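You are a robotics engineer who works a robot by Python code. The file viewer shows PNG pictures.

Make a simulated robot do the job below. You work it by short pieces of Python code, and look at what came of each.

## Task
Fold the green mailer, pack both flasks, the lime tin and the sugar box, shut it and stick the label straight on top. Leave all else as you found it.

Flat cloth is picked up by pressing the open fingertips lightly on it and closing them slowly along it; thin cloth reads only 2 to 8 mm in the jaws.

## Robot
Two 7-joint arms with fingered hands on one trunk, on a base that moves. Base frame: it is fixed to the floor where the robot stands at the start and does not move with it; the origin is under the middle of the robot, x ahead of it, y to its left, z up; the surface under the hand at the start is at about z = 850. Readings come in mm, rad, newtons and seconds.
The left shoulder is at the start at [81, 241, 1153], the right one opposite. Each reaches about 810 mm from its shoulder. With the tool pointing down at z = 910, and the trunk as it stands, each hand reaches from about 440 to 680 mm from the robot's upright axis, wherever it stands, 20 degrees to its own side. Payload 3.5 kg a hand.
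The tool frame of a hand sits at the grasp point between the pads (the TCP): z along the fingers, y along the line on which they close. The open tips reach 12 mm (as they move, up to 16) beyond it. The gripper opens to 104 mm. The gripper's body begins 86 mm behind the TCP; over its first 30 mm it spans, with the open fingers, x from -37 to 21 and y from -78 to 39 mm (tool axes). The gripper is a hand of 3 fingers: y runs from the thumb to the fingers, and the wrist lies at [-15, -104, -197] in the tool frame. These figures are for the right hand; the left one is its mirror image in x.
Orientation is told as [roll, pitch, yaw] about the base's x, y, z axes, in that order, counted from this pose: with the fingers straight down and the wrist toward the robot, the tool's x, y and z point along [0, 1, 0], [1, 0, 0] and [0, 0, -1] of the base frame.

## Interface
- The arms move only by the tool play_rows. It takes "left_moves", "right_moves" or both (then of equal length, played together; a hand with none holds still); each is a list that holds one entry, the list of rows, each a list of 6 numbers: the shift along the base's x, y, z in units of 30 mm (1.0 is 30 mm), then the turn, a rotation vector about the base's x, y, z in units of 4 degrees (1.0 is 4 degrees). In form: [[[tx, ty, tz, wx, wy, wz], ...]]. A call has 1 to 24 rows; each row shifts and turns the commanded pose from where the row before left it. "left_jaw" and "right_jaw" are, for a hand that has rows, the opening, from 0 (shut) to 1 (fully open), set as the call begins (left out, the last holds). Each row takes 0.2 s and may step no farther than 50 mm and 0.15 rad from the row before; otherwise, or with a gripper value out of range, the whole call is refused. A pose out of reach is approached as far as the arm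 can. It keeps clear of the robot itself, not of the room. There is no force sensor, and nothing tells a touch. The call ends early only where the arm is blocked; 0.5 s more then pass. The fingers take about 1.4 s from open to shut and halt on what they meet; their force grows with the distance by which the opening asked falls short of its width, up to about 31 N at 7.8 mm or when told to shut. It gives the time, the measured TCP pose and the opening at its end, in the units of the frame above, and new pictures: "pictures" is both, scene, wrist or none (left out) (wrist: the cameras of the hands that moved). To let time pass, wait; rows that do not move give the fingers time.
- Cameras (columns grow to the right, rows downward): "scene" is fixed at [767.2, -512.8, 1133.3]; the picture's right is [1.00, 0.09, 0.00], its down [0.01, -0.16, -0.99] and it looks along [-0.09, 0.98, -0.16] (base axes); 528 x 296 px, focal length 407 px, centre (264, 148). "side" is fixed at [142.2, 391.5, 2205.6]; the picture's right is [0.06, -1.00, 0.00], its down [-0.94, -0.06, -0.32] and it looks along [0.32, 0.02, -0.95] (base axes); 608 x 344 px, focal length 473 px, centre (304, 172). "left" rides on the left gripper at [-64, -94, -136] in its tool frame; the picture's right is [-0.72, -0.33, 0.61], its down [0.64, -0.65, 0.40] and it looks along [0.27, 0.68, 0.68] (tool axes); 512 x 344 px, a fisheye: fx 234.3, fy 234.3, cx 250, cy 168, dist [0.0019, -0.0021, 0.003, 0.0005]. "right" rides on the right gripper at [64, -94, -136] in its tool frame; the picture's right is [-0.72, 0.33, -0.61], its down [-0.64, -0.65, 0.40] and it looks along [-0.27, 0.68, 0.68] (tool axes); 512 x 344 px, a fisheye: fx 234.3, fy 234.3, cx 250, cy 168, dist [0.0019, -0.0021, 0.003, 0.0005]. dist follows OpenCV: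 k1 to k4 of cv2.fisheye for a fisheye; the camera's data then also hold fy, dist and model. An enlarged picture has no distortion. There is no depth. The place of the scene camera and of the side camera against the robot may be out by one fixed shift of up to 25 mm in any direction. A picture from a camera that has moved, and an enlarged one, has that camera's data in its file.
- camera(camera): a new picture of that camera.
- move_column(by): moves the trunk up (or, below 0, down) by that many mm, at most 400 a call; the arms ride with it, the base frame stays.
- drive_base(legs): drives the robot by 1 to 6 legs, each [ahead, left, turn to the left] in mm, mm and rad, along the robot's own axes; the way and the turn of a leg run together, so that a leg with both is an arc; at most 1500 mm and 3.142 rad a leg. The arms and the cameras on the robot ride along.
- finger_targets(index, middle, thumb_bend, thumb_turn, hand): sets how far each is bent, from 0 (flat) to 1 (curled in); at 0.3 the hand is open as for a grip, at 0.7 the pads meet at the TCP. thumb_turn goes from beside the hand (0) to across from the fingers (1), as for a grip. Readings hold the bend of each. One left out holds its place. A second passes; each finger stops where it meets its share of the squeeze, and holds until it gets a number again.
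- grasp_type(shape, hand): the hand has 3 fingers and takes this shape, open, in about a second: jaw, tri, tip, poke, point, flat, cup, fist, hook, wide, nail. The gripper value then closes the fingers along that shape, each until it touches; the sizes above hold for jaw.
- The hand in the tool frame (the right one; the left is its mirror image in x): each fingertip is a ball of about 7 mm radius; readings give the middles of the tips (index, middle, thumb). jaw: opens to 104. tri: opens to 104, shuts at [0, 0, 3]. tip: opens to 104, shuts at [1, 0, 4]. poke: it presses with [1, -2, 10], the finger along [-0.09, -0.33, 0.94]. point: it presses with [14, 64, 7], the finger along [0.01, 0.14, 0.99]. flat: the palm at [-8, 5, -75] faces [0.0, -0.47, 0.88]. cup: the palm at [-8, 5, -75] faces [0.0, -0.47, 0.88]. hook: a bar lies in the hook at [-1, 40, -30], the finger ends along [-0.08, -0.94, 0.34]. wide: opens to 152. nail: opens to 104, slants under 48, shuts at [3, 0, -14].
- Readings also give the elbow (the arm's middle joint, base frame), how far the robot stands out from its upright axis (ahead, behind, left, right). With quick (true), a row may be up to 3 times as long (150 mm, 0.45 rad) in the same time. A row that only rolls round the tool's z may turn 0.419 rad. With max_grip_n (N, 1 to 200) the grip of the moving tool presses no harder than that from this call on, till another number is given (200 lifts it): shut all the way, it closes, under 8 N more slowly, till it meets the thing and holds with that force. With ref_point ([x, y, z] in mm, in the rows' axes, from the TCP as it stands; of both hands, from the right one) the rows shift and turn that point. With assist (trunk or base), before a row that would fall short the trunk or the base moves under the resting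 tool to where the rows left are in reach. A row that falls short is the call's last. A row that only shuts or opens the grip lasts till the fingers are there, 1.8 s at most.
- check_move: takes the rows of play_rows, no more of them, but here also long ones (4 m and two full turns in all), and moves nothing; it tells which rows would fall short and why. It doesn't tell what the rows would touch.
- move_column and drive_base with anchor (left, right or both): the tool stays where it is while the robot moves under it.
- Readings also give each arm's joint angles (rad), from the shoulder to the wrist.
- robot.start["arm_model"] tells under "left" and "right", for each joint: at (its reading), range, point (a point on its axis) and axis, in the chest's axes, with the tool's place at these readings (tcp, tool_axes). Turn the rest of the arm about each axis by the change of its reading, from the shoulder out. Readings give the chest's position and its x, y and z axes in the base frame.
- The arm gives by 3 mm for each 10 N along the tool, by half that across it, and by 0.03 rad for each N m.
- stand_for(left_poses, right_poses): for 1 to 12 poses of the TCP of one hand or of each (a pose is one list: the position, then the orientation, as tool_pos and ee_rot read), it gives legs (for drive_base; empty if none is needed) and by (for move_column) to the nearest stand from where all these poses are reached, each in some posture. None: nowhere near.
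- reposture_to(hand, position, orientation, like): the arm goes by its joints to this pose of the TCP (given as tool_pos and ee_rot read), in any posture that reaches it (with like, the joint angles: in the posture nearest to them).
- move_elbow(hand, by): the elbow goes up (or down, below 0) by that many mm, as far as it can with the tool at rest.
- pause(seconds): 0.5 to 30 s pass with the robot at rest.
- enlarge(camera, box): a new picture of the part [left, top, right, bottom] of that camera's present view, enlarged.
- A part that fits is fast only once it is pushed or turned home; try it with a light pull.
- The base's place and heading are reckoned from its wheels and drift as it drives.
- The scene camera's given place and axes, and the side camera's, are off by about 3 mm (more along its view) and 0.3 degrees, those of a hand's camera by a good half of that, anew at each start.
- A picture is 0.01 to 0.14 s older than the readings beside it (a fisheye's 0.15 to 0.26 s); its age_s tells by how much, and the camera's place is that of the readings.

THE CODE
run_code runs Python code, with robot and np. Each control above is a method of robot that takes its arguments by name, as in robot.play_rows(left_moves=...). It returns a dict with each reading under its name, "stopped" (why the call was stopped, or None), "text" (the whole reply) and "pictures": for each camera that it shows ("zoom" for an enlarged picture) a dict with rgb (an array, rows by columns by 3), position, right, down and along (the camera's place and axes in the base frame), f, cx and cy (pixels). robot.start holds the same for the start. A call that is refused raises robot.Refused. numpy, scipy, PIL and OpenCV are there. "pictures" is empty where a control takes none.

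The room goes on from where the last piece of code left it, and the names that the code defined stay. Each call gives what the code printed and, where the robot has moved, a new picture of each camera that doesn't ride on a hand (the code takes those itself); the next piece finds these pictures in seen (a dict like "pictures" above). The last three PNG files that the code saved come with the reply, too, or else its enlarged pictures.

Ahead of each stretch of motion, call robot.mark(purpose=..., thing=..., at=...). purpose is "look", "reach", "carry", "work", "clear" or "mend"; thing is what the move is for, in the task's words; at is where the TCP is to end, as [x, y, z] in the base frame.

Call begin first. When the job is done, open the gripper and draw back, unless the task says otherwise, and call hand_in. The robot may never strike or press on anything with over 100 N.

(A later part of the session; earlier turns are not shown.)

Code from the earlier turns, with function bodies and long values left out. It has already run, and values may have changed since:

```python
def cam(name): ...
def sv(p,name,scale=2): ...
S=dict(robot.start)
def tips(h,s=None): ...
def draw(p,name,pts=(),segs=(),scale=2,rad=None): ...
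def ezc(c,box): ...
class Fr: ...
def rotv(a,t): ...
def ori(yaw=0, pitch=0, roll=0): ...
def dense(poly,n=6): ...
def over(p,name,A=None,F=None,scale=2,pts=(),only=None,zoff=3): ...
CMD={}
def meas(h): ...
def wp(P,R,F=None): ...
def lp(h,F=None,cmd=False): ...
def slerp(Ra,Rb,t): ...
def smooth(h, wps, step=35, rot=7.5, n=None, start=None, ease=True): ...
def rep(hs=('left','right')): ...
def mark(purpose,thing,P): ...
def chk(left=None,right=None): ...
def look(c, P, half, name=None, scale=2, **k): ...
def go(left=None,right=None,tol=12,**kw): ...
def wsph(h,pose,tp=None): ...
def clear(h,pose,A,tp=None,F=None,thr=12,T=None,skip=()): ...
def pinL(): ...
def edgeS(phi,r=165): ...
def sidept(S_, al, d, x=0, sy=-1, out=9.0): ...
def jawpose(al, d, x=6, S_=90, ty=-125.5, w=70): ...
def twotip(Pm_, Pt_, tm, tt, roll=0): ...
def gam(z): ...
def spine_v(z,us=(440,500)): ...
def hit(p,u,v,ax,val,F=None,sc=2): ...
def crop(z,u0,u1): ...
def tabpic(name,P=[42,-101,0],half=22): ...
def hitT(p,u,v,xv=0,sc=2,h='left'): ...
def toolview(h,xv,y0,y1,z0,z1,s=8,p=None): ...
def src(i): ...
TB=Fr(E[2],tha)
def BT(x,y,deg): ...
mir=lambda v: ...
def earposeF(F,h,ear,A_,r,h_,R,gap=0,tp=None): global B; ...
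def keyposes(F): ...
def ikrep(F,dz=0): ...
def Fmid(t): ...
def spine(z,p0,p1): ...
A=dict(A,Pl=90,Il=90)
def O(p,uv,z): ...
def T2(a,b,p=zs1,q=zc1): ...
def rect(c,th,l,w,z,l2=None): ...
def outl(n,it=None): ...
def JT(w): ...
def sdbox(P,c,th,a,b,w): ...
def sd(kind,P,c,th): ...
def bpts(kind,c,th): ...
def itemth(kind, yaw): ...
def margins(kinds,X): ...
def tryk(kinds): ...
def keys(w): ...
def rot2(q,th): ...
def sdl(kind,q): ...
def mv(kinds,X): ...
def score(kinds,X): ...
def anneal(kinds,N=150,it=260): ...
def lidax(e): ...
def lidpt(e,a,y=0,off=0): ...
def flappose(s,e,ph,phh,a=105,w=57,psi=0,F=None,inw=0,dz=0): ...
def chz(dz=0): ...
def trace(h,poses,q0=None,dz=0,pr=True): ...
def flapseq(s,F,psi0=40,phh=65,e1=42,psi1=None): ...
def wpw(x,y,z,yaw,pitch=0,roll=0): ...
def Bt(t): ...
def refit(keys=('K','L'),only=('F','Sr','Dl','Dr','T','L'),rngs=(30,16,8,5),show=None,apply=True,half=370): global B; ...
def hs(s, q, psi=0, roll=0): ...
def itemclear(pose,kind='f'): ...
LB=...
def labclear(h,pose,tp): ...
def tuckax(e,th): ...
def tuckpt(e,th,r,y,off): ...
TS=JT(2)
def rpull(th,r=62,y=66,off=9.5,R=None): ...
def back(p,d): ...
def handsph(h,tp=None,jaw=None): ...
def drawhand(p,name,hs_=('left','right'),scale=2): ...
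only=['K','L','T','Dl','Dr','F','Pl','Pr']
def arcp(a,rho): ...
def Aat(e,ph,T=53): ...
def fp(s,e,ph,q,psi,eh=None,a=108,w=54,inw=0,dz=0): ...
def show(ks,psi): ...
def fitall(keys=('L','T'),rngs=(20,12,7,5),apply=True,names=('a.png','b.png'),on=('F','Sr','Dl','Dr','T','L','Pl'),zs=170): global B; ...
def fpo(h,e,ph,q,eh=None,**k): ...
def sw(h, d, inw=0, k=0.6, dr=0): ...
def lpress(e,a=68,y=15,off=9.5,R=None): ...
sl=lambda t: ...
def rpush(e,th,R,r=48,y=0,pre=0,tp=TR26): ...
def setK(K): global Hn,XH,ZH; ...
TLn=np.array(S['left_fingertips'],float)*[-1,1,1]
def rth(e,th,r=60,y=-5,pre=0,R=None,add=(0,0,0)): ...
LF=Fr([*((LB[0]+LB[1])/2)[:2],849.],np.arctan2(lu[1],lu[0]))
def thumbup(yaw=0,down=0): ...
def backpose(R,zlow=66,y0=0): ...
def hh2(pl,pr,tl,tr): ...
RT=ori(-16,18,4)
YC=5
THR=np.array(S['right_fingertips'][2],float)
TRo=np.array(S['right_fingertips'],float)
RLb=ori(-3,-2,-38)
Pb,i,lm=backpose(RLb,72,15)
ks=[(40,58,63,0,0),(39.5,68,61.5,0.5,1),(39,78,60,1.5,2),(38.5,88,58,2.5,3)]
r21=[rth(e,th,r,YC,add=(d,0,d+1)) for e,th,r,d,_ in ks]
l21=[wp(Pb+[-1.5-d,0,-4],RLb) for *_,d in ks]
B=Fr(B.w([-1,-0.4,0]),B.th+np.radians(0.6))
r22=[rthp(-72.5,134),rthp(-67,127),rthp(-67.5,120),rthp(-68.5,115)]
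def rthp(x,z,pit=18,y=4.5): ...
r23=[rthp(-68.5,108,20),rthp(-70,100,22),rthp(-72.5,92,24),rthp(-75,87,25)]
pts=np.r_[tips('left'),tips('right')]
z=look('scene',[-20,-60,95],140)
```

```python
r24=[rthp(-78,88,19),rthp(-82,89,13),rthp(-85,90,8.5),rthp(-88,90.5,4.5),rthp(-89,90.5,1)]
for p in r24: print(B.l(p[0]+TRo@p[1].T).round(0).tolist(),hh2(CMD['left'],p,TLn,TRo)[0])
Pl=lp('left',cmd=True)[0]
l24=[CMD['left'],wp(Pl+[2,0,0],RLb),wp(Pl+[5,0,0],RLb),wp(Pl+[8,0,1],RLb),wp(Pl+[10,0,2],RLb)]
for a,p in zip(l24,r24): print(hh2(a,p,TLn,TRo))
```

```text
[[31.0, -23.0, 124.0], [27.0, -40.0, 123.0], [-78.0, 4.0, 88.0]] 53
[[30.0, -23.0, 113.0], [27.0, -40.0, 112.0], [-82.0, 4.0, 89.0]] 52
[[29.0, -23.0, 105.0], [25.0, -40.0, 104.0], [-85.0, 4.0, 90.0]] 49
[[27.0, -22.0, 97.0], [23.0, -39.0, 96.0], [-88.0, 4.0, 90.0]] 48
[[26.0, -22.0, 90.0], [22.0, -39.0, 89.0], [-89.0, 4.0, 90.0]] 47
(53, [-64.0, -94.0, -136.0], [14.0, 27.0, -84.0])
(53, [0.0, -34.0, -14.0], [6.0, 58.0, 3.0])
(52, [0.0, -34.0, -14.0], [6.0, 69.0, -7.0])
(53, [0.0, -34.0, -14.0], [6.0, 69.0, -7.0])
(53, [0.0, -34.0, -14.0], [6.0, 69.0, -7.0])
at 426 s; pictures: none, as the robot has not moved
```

```python
mark('work','green mailer lid',r24[-1][0])
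go(l24,r24,tol=16)
pts=np.r_[tips('left'),tips('right')];print(B.l(pts).round(1));rep()
setK(86);A.update(L=180-86-4,T=90)
z=look('scene',[-10,-60,70],150);over(z,'b.png',A,only=only+['Sr'],zoff=1.5,pts=pts);sv(look('side',[0,0,85],240),'a.png');sv(cam('right'),'c.png')
```

```text
left pos [117.8  14.3  87.8] ypr [ -3.   -1.6 -38. ] meas-cmd [-1.7  0.1 -0.4] 0.4 w 28.8 q [ 1.39  0.06 -2.41  0.66  0.44  0.21  2.5 ] elb [-185.  240.  395.]
right pos [-28.9 -11.9  93.8] ypr [-15.9   1.4   4.2] meas-cmd [2.4 0.5 1.9] 0.5 w 96.4 q [ 0.61  0.06 -0.96  1.55 -0.11 -1.53  1.22] elb [-306. -235.  239.]
[[138.8   6.4  88.3]
 [139.2  19.4  77.4]
 [ 92.3  15.1  84.5]
 [ 28.3 -21.4  92.6]
 [ 27.9 -39.6  91.3]
 [-85.    4.8  91. ]]
left pos [117.8  14.3  87.8] ypr [ -3.   -1.6 -38. ] meas-cmd [-1.7  0.1 -0.4] 0.4 w 28.8 q [ 1.39  0.06 -2.41  0.66  0.44  0.21  2.5 ] elb [-185.  240.  395.]
right pos [-28.9 -11.9  93.8] ypr [-15.9   1.4   4.2] meas-cmd [2.4 0.5 1.9] 0.5 w 96.4 q [ 0.61  0.06 -0.96  1.55 -0.11 -1.53  1.22] elb [-306. -235.  239.]
at 429 s; pictures: scene, side, b.png, a.png, c.png
```

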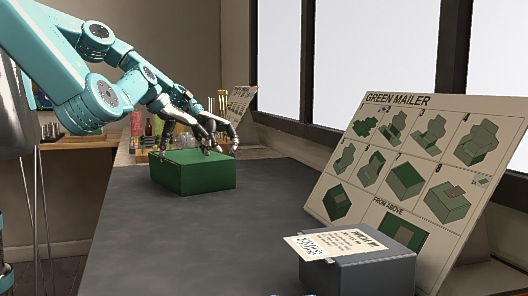

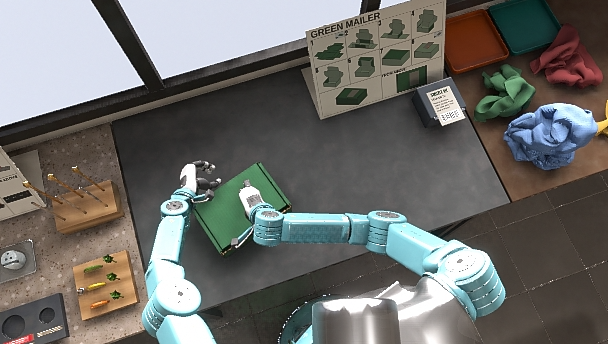

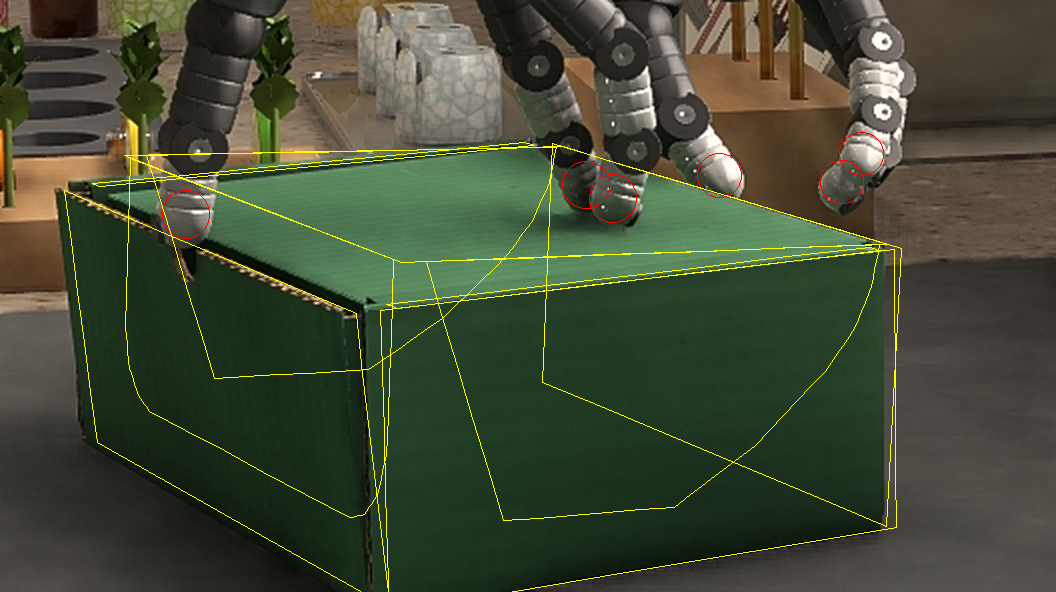

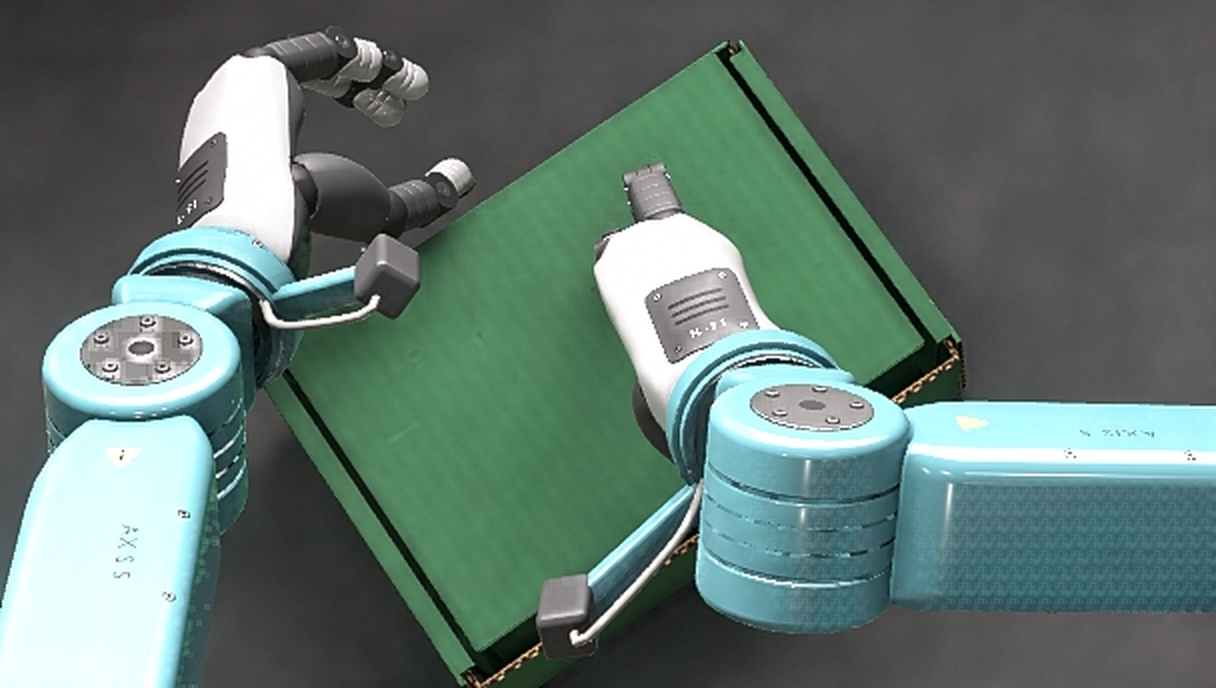

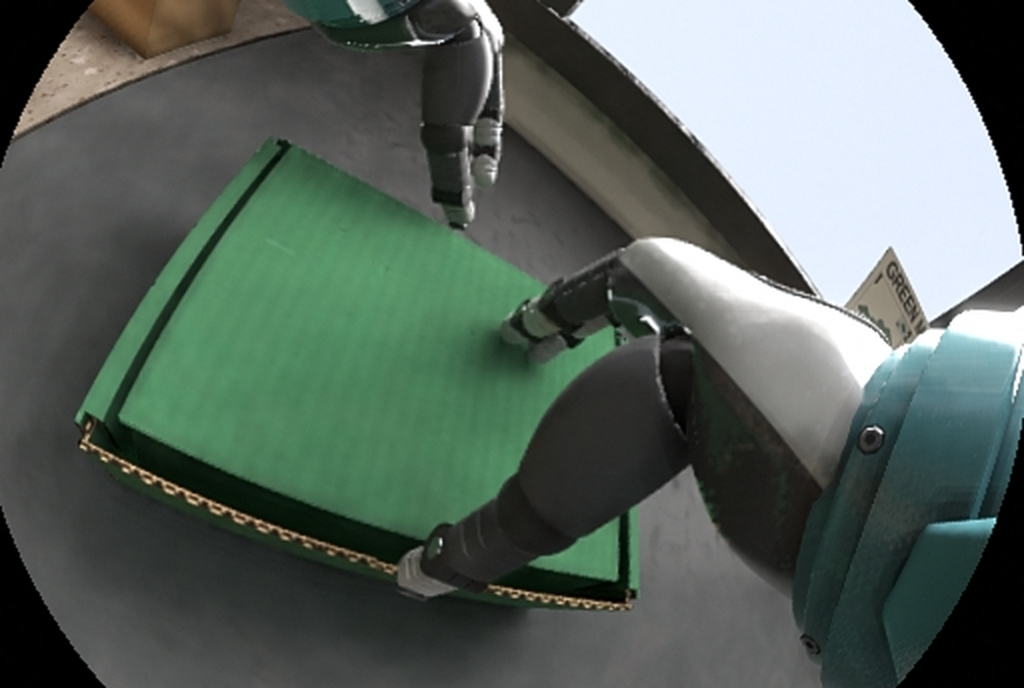

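```python
B=Fr(B.w([-3,0,0]),B.th);setK(88.5);A.update(L=91.8,T=88,Dl=89,Dr=89)
print(B.l(LF.o),np.degrees(LF.th-B.th))
DL=27;RG=ori(0,90-DL);TG=JT(31)
Gp=wp([10,0,78],RG,LF);Gpre=wp([-28,0,78],RG,LF)
Pr,Rr0=lp('right',cmd=True);RGb=B.R.T@Gp[1]
r25=[wp(Pr+[-2,0,9],Rr0)]
r25+=smooth('right',[wp(Pr+[-10,-8,42],slerp(Rr0,RGb,0.08)),wp([-95,-200,165],slerp(Rr0,RGb,0.45)),wp([-95,110,125],LF.R.T@B.R@slerp(Rr0,RGb,0.88),LF),wp([-60,15,86],RG,LF),Gpre],step=42,rot=7.5,start=r25[-1])
o=trace('right',r25+[Gp])
for p,x in zip(r25+[Gp],o):
    s=wsph('right',p,TG);print(TB.l(p[0]).round(0),'tab',round((s[:,2]-s[:,3]).min()-849),clear('right',p,A,TRo,thr=10),labclear('right',p,TG),round(x[0]),x[4].round(2),TB.l(x[5]).round(0))
print(chk(None,r25+[Gp]))
```

```text
[-156.898 -654.357    0.   ] -16.62467914938096
[ 205. -189.  101.] tab 88 {'F': (8, (0, -60, 0)), 'L': (6, (-10, 58, 3))} 584 0 [ 0.62  0.06 -0.95  1.58 -0.1  -1.56  1.21] [  11. -482.  242.]
[ 201. -196.  129.] tab 115 {} 588 0 [ 0.62  0.09 -0.97  1.7  -0.14 -1.64  1.21] [  13. -488.  242.]
[ 197. -215.  143.] tab 127 {} 574 0 [ 0.59  0.15 -1.    1.82 -0.22 -1.68  1.23] [  10. -508.  237.]
[ 196. -248.  152.] tab 135 {} 543 0 [ 0.55  0.25 -1.02  1.96 -0.28 -1.69  1.23] [   6. -540.  233.]
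[ 197. -289.  159.] tab 140 {} 505 0 [ 0.49  0.38 -1.02  2.09 -0.34 -1.67  1.24] [  -1. -582.  232.]
[ 199. -333.  163.] tab 142 {} 463 0 [ 0.41  0.52 -1.    2.2  -0.41 -1.61  1.28] [ -13. -629.  238.]
[ 200. -375.  165.] tab 143 {} 422 0 [ 0.33  0.67 -0.99  2.28 -0.48 -1.53  1.34] [ -28. -674.  251.]
[ 199. -413.  165.] tab 142 {} 386 0 [ 0.25  0.81 -0.97  2.33 -0.56 -1.46  1.43] [ -42. -713.  270.]
[ 196. -450.  163.] tab 139 {} 351 0 [ 0.15  0.95 -0.94  2.35 -0.63 -1.39  1.55] [ -56. -748.  296.]
[ 192. -489.  161.] tab 136 {} 315 0 [ 0.05  1.09 -0.92  2.36 -0.74 -1.33  1.71] [ -68. -777.  327.]
[ 188. -527.  157.] tab 132 {} 280 0 [-0.05  1.22 -0.91  2.33 -0.86 -1.3   1.9 ] [ -75. -798.  360.]
[ 183. -566.  153.] tab 126 {} 245 0 [-0.14  1.32 -0.91  2.28 -0.98 -1.31  2.09] [ -78. -811.  389.]
[ 180. -603.  148.] tab 121 {} 212 0 [-0.22  1.4  -0.93  2.2  -1.09 -1.34  2.28] [ -78. -818.  411.]
[ 177. -641.  142.] tab 114 {} 180 0 [-0.27  1.44 -0.95  2.1  -1.18 -1.38  2.44] [ -77. -821.  423.]
[ 177. -677.  136.] tab 107 {} 151 0 [-0.3   1.45 -0.97  1.98 -1.26 -1.43  2.59] [ -79. -822.  427.]
[ 179. -711.  129.] tab 100 {} 125 0 [-0.32  1.44 -0.98  1.84 -1.32 -1.46  2.72] [ -82. -822.  423.]
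[ 183. -746.  121.] tab 88 {} 101 0 [-0.33  1.4  -0.98  1.68 -1.37 -1.48  2.85] [ -87. -821.  412.]
[ 191. -784.  107.] tab 63 {} 78 1 [-0.39  1.31 -0.85  1.45 -1.46 -1.44  2.98] [-102. -817.  389.]
[ 206. -816.   92.] tab 38 {} 58 7 [-0.31  1.19 -0.83  1.18 -1.57 -1.39  2.98] [-108. -805.  356.]
[ 234. -833.   81.] tab 23 {} 30 11 [-0.1   1.12 -0.99  0.95 -1.59 -1.37  2.98] [ -91. -788.  333.]
[ 250. -840.   78.] tab 20 {} 17 13 [ 0.01  1.09 -1.09  0.84 -1.58 -1.35  2.98] [ -79. -778.  324.]
[ 288. -839.   78.] tab 20 {} 11 16 [ 0.19  1.03 -1.21  0.68 -1.58 -1.29  2.98] [ -55. -761.  312.]
right hand would fall short: row 19, 20, 21, 22 (row 19: joint 7 at its end (1 is at the shoulder); short by 36.0 mm and 0.035 rad; another posture of the arm reaches the last pose; with assist the robot looks for a place from which the rows are in reach)
at 431 s; pictures: scene, side
```

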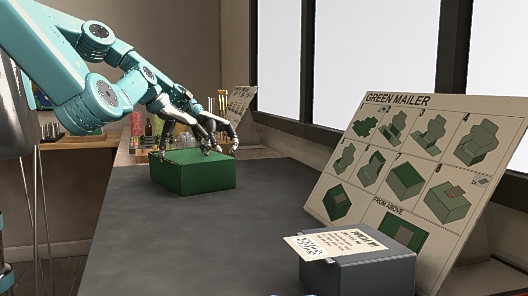

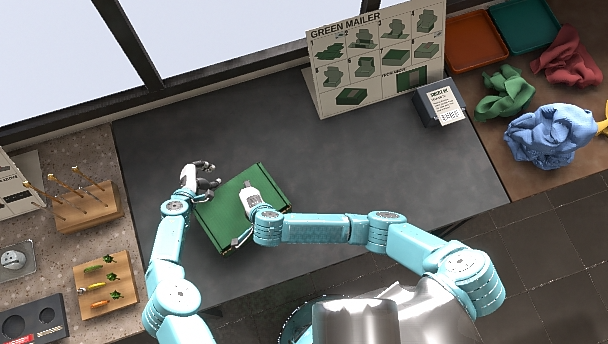

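```python
def lg(dl,gam): return ori(0,90-dl)@rotv([0,1,0],np.radians(gam))
print((lg(30,-20)@[-15,-104,-197]).round(),(lg(30,20)@[-15,-104,-197]).round())
for dl,gam in((27,0),(30,0),(33,0),(33,15),(33,-15),(36,-25),(36,25)):
    R=lg(dl,gam);g=wp([10,0,78],R,LF);gp=wp([-28,0,78],R,LF);Rb=B.R.T@g[1];s=wsph('right',g,TG)
    res=[]
    for name,w in(('late',[wp(Pr+[-10,-8,42],slerp(Rr0,Rb,0.08)),wp([-95,-200,165],slerp(Rr0,Rb,0.45)),wp([-95,110,125],LF.R.T@B.R@slerp(Rr0,Rb,0.88),LF)]),
                  ('early',[wp(Pr+[-10,-8,45],slerp(Rr0,Rb,0.15)),wp([-30,-120,140],slerp(Rr0,Rb,0.7)),wp([-60,-300,110],slerp(Rr0,Rb,1))])):
        pth=smooth('right',w+[wp([-60,15,86],R,LF),gp,g],step=42,rot=7.5);t=chk(None,pth);res.append(name+':'+t[:110])
    print(dl,gam,'tab',round((s[:,2]-s[:,3]).min()-849),res)
```

```text
[-217.   53.    5.] [-208.  -81.   -0.]
27 0 tab 20 ['late:right hand would fall short: row 18, 19, 20 (row 18: joint 7 at its end (1 is at the shoulder); short by 32.0 ', 'early:right hand would fall short: row 20, 21, 22, 23 (row 20: joint 7 at its end (1 is at the shoulder); short by 2']
30 0 tab 31 ['late:right hand would fall short: row 18, 19, 20 (row 18: joint 7 at its end (1 is at the shoulder); short by 30.0 ', 'early:right hand would fall short: row 19, 20, 21, 22 (row 19: joint 7 at its end (1 is at the shoulder); short by 1']
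33 0 tab 43 ['late:right hand would fall short: row 18, 19, 20 (row 18: joint 7 at its end (1 is at the shoulder); short by 27.0 ', 'early:right hand would fall short: row 19, 20, 21, 22 (row 19: joint 7 at its end (1 is at the shoulder); short by 1']
33 15 tab 37 ['late:right hand would fall short: row 20, 21 (row 20: the arm is stretched; short by 6.0 mm and 0.0 rad; the last p', 'early:right hand would fall short: row 16, 17, 18, 19, 20, 21, 22 (row 16: joint 7 at its end (1 is at the shoulder)']
33 -15 tab 41 ['late:every row is in reach', 'early:every row is in reach']
36 -25 tab 38 ['late:every row is in reach', 'early:every row is in reach']
36 25 tab 40 ['late:right hand would fall short: row 19, 20, 21 (row 19: the arm is stretched; short by 6.0 mm and 0.0 rad; the la', 'early:right hand would fall short: row 14, 15, 16, 17, 18, 19, 20, 21, 22 (row 14: joint 7 at its end (1 is at the s']
at 434 s; pictures: scene, side
```

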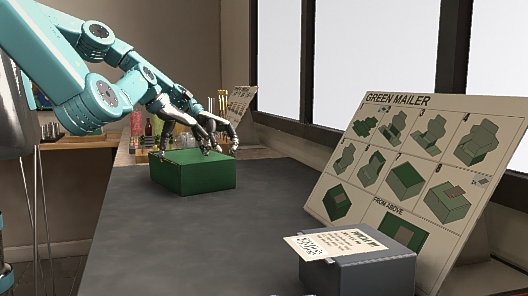

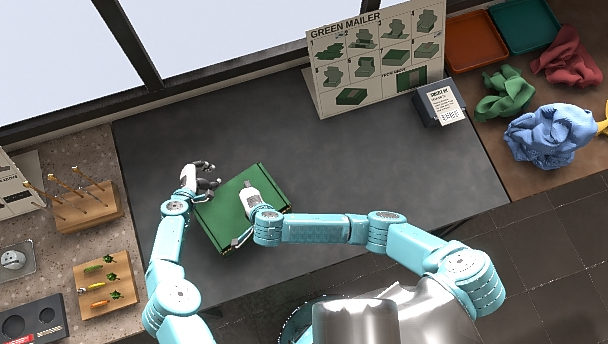

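```python
RG=lg(30,-18);Gp=wp([10.5,0,79],RG,LF);Gpre=wp([-22,0,79],RG,LF);RGb=B.R.T@Gp[1]
print((TS@RG.T).round(1),(TG@RG.T).round(1))
Pr,Rr0=lp('right',cmd=True);Pl=lp('left',cmd=True)[0]
r25a=[wp(Pr+[-1,0,8],Rr0),wp(Pr+[-4,-2,24],slerp(Rr0,RGb,0.03))]
r25=smooth('right',[wp(Pr+[-14,-20,48],slerp(Rr0,RGb,0.14)),wp([-75,-200,160],slerp(Rr0,RGb,0.5)),wp([-85,120,120],LF.R.T@B.R@slerp(Rr0,RGb,0.9),LF),wp([-52,18,85],RG,LF),Gpre],step=42,rot=7.5,start=r25a[-1])
l25=smooth('left',[wp(Pl+[2,8,22],RLb),wp([78,80,132],RLb)],step=18)
for p in (r25a+r25)[:6]: print(clear('right',p,A,TRo,thr=15),end=' ')
print([labclear('right',p,TG) for p in r25[-4:]],[round((lambda s:(s[:,2]-s[:,3]).min()-849)(wsph('right',p,TG))) for p in r25[-4:]])
print(chk(l25,r25a+r25+[Gp]))
mark('clear','green mailer lid',r25a[-1][0])
go(None,r25a)
z=look('scene',[-10,-60,70],150);over(z,'b.png',A,only=only+['Sr'],zoff=1.5)
```

```text
[[  9.5   4.3   4.1]
 [  4.9 -11.9   6.7]
 [ -1.9  -0.9  -9. ]] [[ 16.7   4.3  16.7]
 [ 12.2 -11.9  19.3]
 [ -9.2  -0.9 -21.6]]
{'F': (6, (0, -60, 0)), 'L': (5, (-10, 58, 3)), 'T': (13, (0, -60, 0))} {} {} {} {} {} [69, 46, 23, 13] [63, 44, 32, 30]
every row is in reach
right pos [-30.9 -15.3 112.5] ypr [-15.9   2.4   3.4] meas-cmd [ 1.4 -0.9 -3.4] 0.5 w 96.3 q [ 0.63  0.08 -0.97  1.62 -0.1  -1.61  1.22] elb [-298. -235.  244.]
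at 437 s; pictures: scene, side, b.png
```

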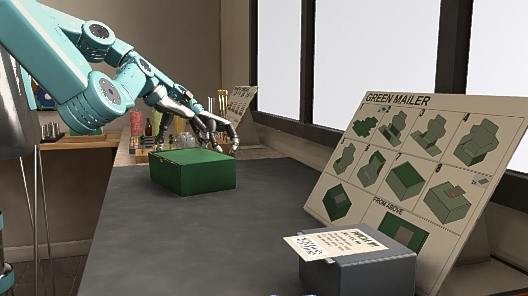

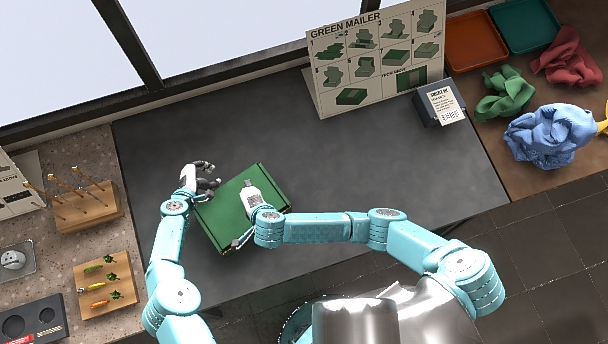

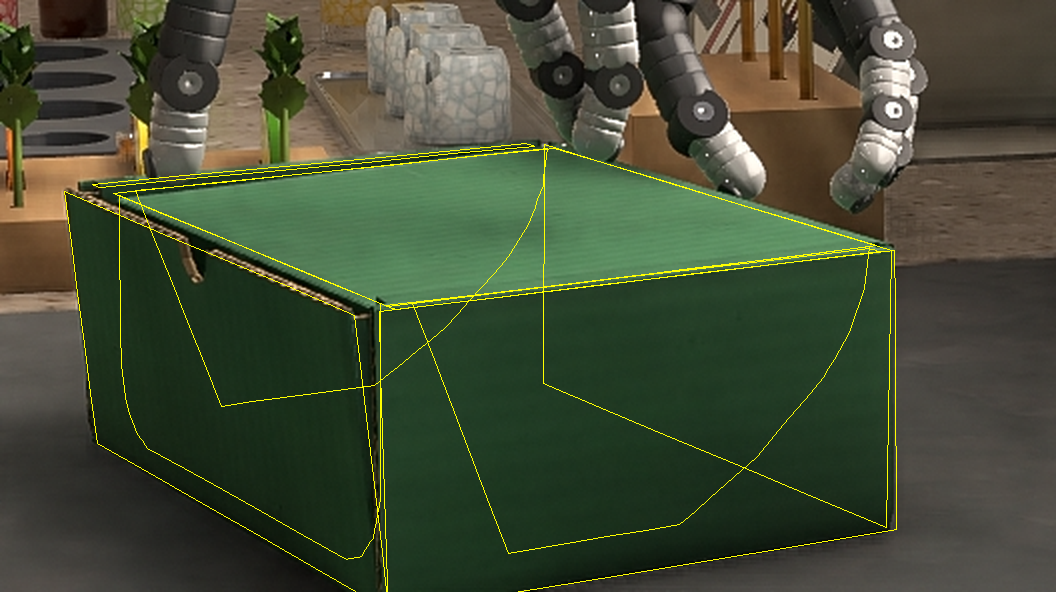

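```python
mark('reach','label',Gpre[0])
go(l25,r25,lj=0,rj=0.3)
print(LF.l(tips('right')).round(1),LF.l(meas('right')[0]).round(1))
LBc=np.r_[LB,LB[:1]]
z=ezc('scene',[235,205,365,280]);draw(z,'a.png',segs=[LBc],pts=tips('right'),rad=7)
z=ezc('side',[395,75,495,165]);draw(z,'b.png',segs=[LBc],pts=tips('right'),rad=7)
p=cam('right');draw(p,'c.png',segs=[dense(LB)],pts=tips('right'),rad=7)
```

```text
left pos [ 77.1  78.7 132. ] ypr [ -3.   -1.6 -38. ] meas-cmd [-0.9 -1.3  0. ] 0.4 w 0.0 q [ 1.56  0.45 -2.26  1.27  0.36 -0.02  2.35] elb [-192.  354.  456.]
right pos [-177.1 -649.    78.1] ypr [-32.2  61.1  -9. ] meas-cmd [ 0.9 -0.9 -0.9] 0.2 w 32.0 q [ 0.08  1.17 -1.19  1.15 -1.2  -1.36  2.84] elb [-470. -500.  344.]
[[ -4.5   4.2  94. ]
 [ -8.6 -11.5  97.7]
 [-29.4  -1.5  56.7]] [-20.9  -0.6  78.1]
at 443 s; pictures: scene, side, a.png, b.png, c.png
```

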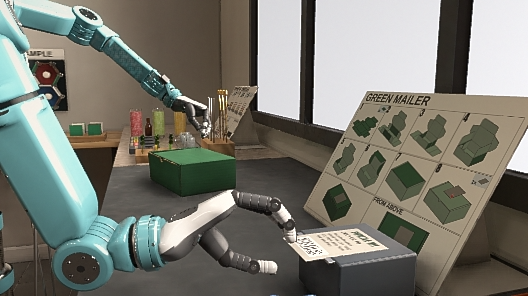

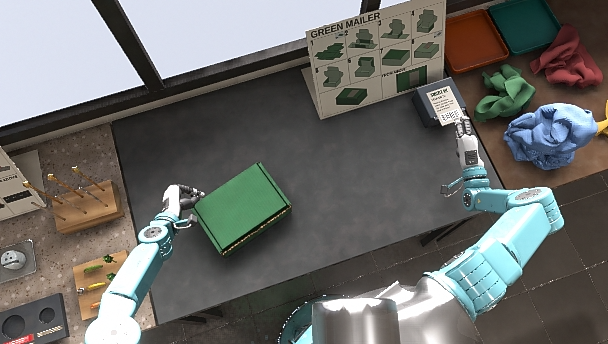

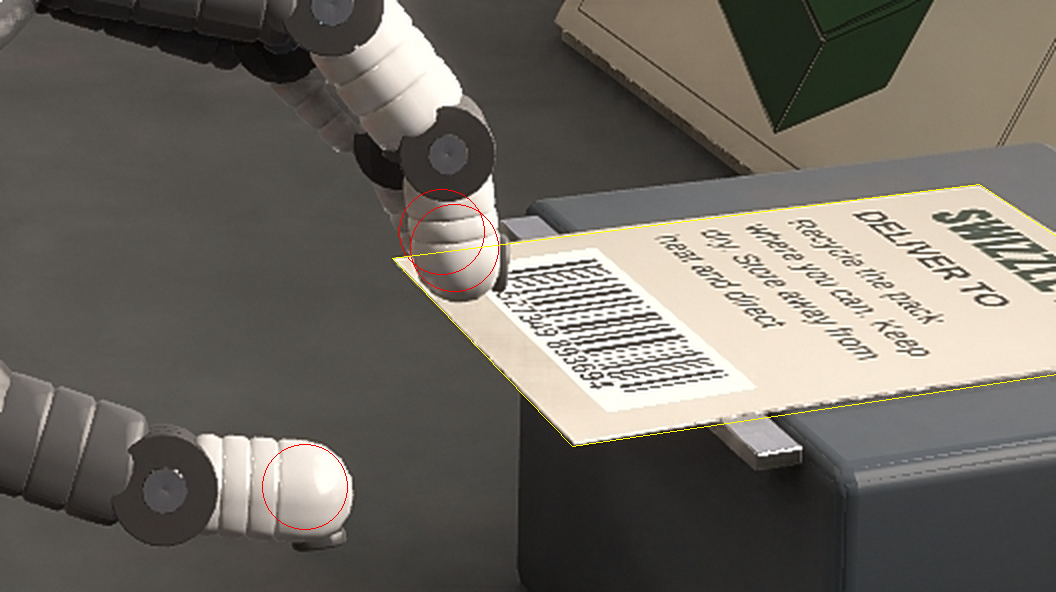

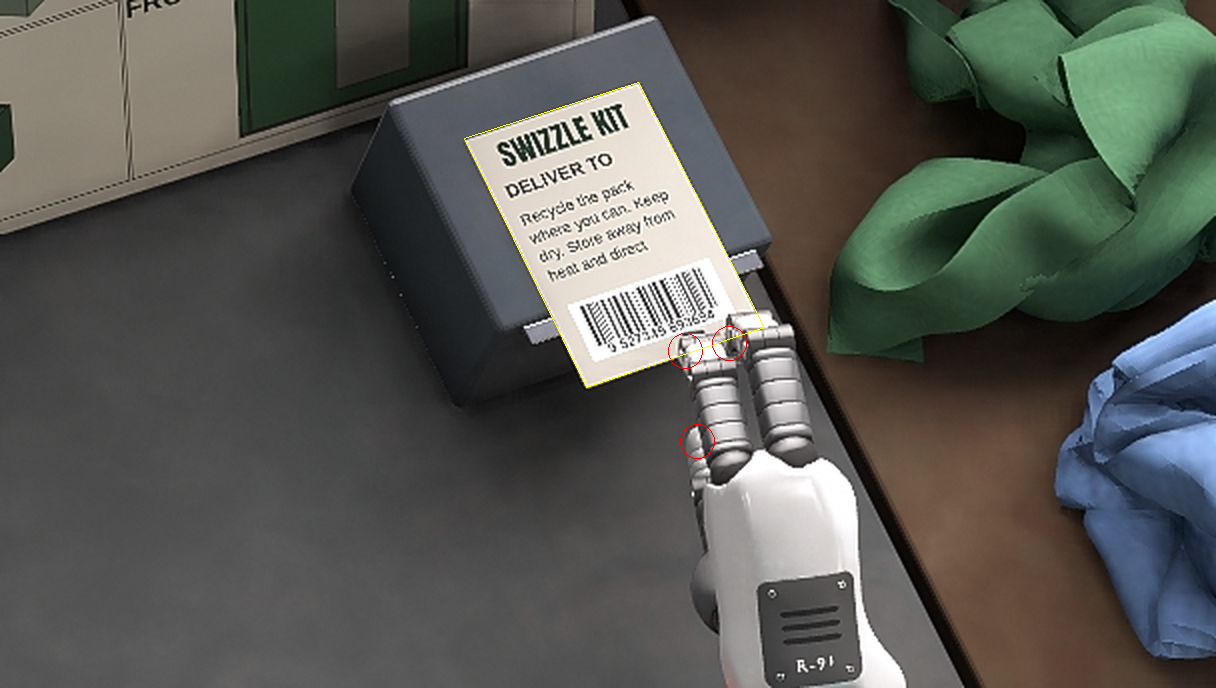

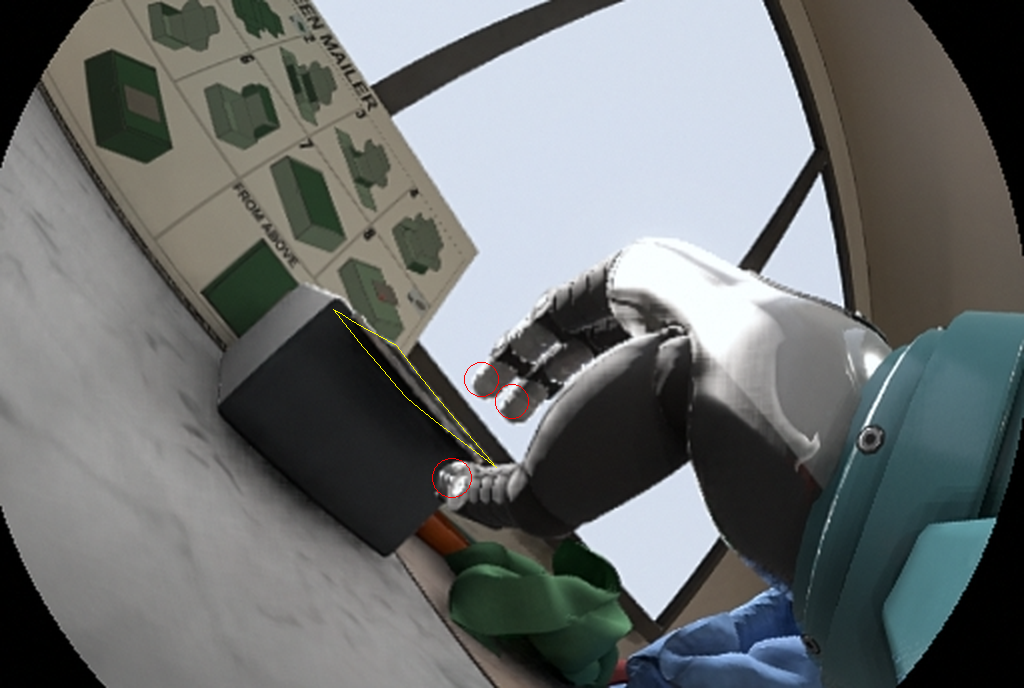

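```python
Gp=wp([10.5,1,80.5],RG,LF)
mark('reach','label',Gp[0])
go(None,[wp([-7,0.5,80],RG,LF),wp([5,1,80.5],RG,LF),Gp])
print(LF.l(tips('right')).round(1))
go(None,[Gp],rj=0,max_grip_n=12)
print(LF.l(tips('right')).round(1))
z=ezc('scene',[265,205,395,280]);draw(z,'a.png',segs=[LBc])
z=ezc('side',[405,75,485,145]);draw(z,'b.png',segs=[LBc])
z=look('right',B.l(LF.w([25,0,76])),70,'c.png')
```

```text
right pos [-145.7 -657.3   77.4] ypr [-32.2  60.8  -9. ] meas-cmd [ 0.8 -0.9 -3.1] 0.5 w 32.0 q [ 0.16  1.12 -1.17  1.06 -1.23 -1.27  2.84] elb [-456. -494.  334.]
[[ 28.    5.1  93.2]
 [ 24.  -10.5  96.9]
 [  2.9  -0.6  56. ]]
right pos [-146.  -656.3   80.9] ypr [-32.3  61.1  -9. ] meas-cmd [0.6 0.1 0.4] 0.2 w 1.1 q [ 0.15  1.12 -1.17  1.06 -1.23 -1.27  2.84] elb [-456. -493.  335.]
[[ 19.2   6.3  84. ]
 [ 13.3 -10.6  84.4]
 [  8.5   0.2  70.5]]
at 446 s; pictures: scene, side, a.png, b.png, c.png
```

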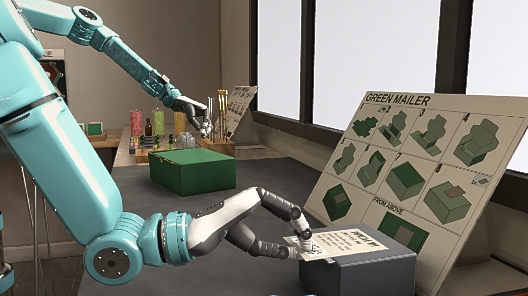

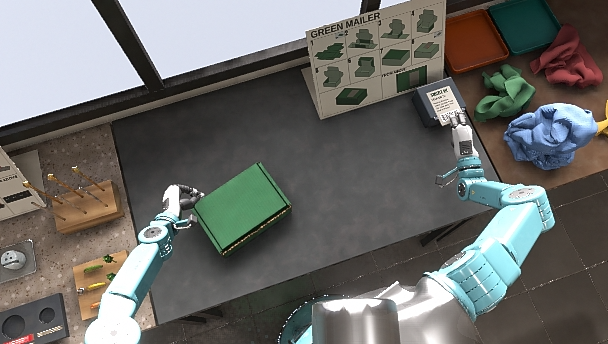

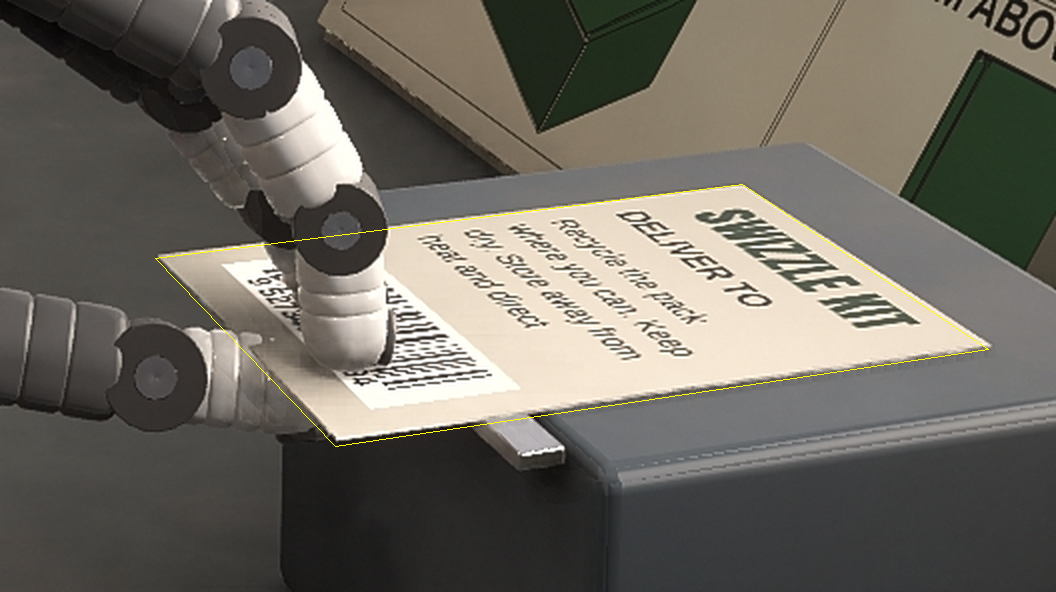

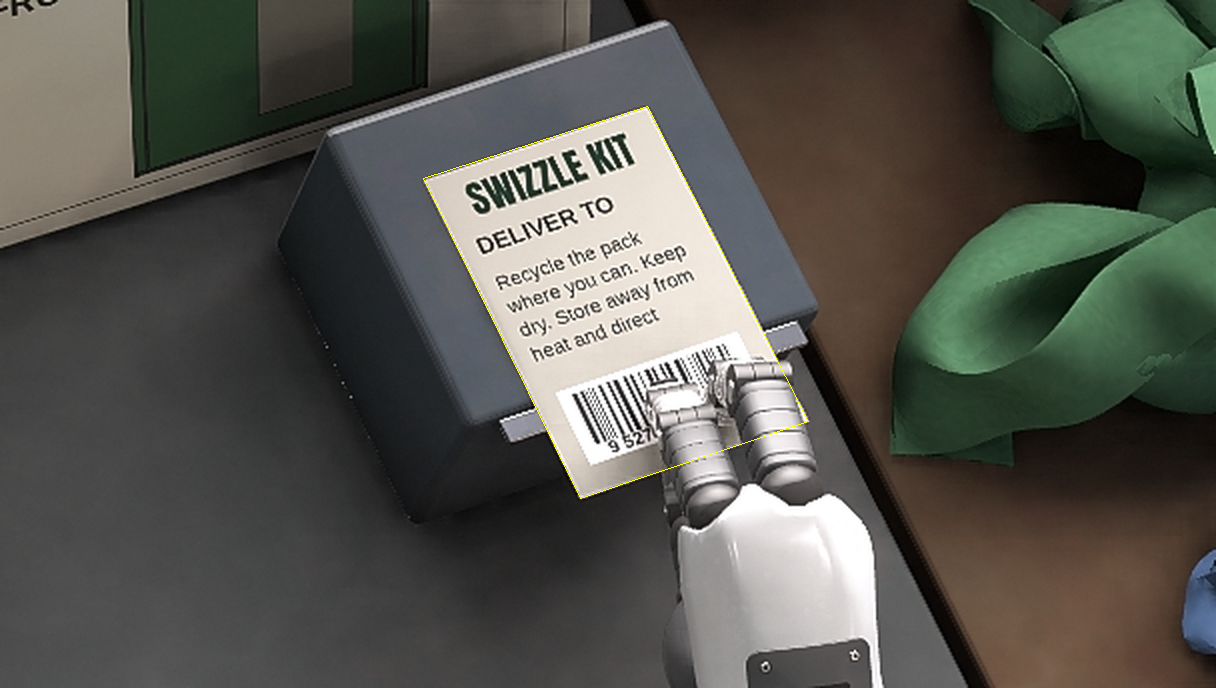

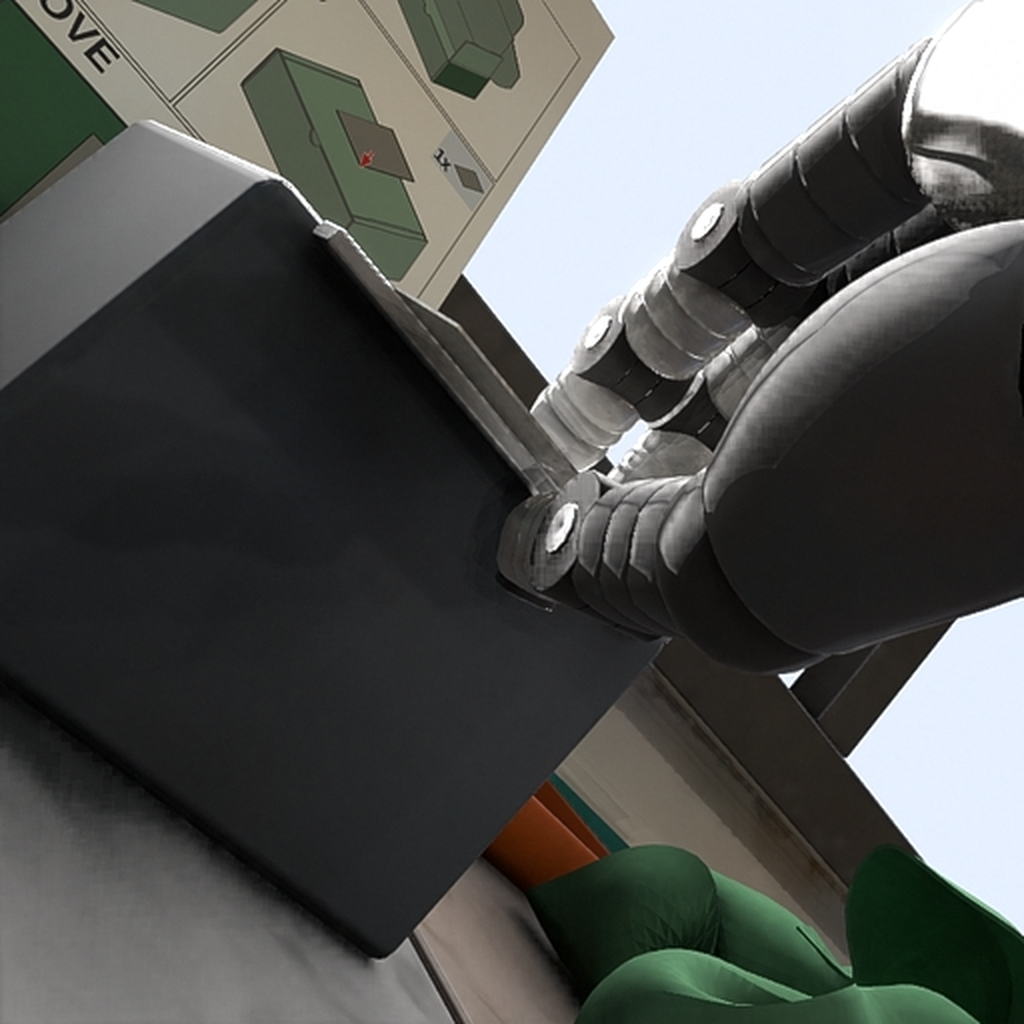

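```python
mark('work','label',LF.w([10,1,96]))
go(None,[wp([10,1,85],RG,LF),wp([9.5,1,90],RG,LF),wp([9,1,96],RG,LF)])
print(LF.l(tips('right')).round(1))
z=ezc('scene',[255,195,405,280]);draw(z,'a.png',segs=[LBc]);zA=z
z=ezc('side',[405,75,485,145]);draw(z,'b.png',segs=[LBc]);zB=z
```

```text
right pos [-145.8 -656.    91.9] ypr [-32.2  60.9  -9. ] meas-cmd [ 2.2 -0.  -4.1] 0.3 w 0.1 q [ 0.14  1.18 -1.16  1.15 -1.2  -1.28  2.8 ] elb [-461. -502.  350.]
[[ 16.5   6.1  92.7]
 [ 12.6 -10.1  94.9]
 [  9.    0.6  84.8]]
at 447 s; pictures: scene, side, a.png, b.png
```

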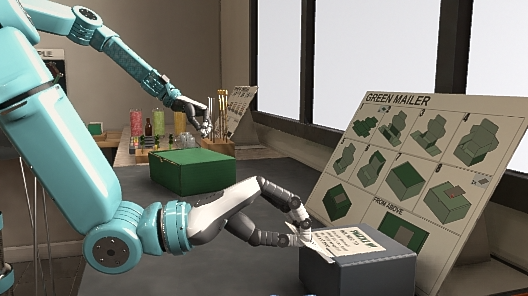

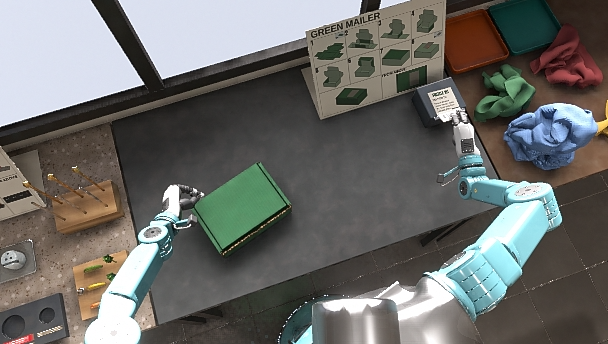

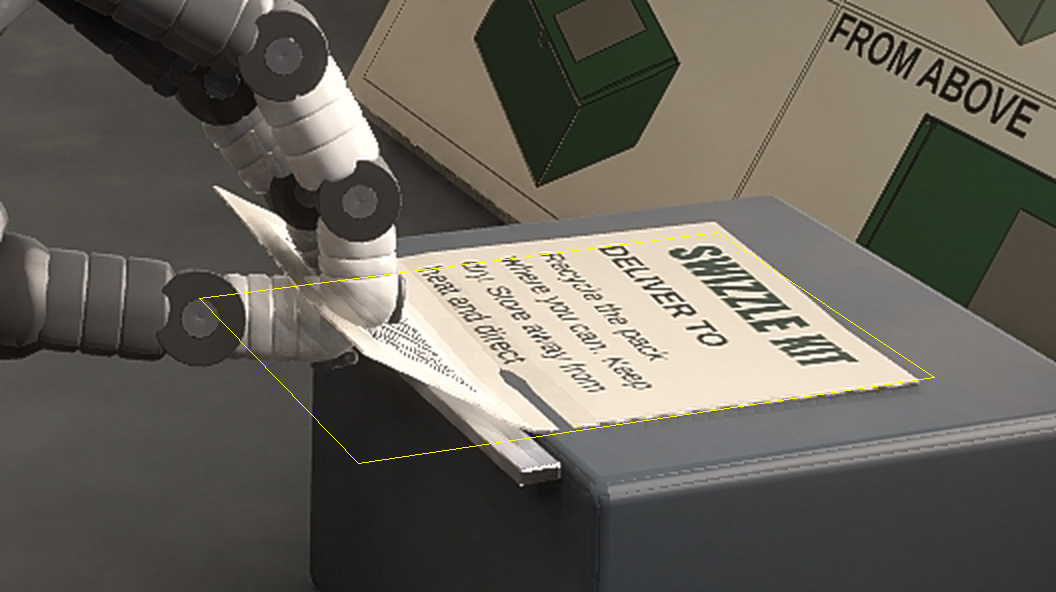

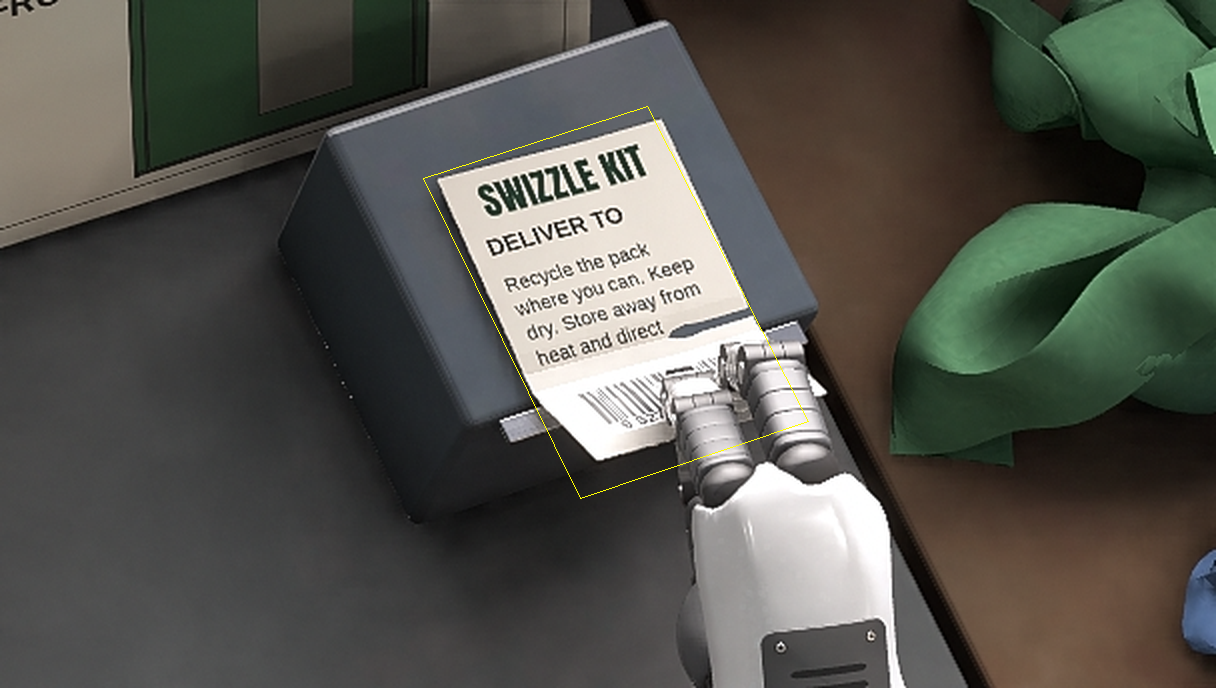

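```python
mark('carry','label',LF.w([-15,30,175]))
go(None,[wp([9,1,106],RG,LF),wp([8,2,121],RG,LF),wp([4,6,140],RG,LF),wp([-4,16,160],RG,LF),wp([-15,30,175],RG,LF)])
print(LF.l(tips('right')).round(1),np.round(S['right_fingertips'],1))
zA=look('scene',B.l(LF.w([25,30,145])),130,'a.png');zB=look('side',B.l(LF.w([25,30,145])),130,'b.png');sv(cam('right'),'c.png')
```

```text
right pos [-162.2 -622.6  171.3] ypr [-32.4  61.   -9.1] meas-cmd [ 0.5 -1.3 -3.7] 0.3 w 0.1 q [ 0.04  1.48 -1.14  1.66 -1.05 -1.42  2.62] elb [-476. -531.  434.]
[[ -8.   33.4 171.2]
 [-12.3  18.  172.9]
 [-16.6  28.4 162.9]] [[  6.    3.    3.7]
 [-10.1   2.3   4.1]
 [  0.2  -8.5   2.1]]
at 448 s; pictures: scene, side, a.png, b.png, c.png
```

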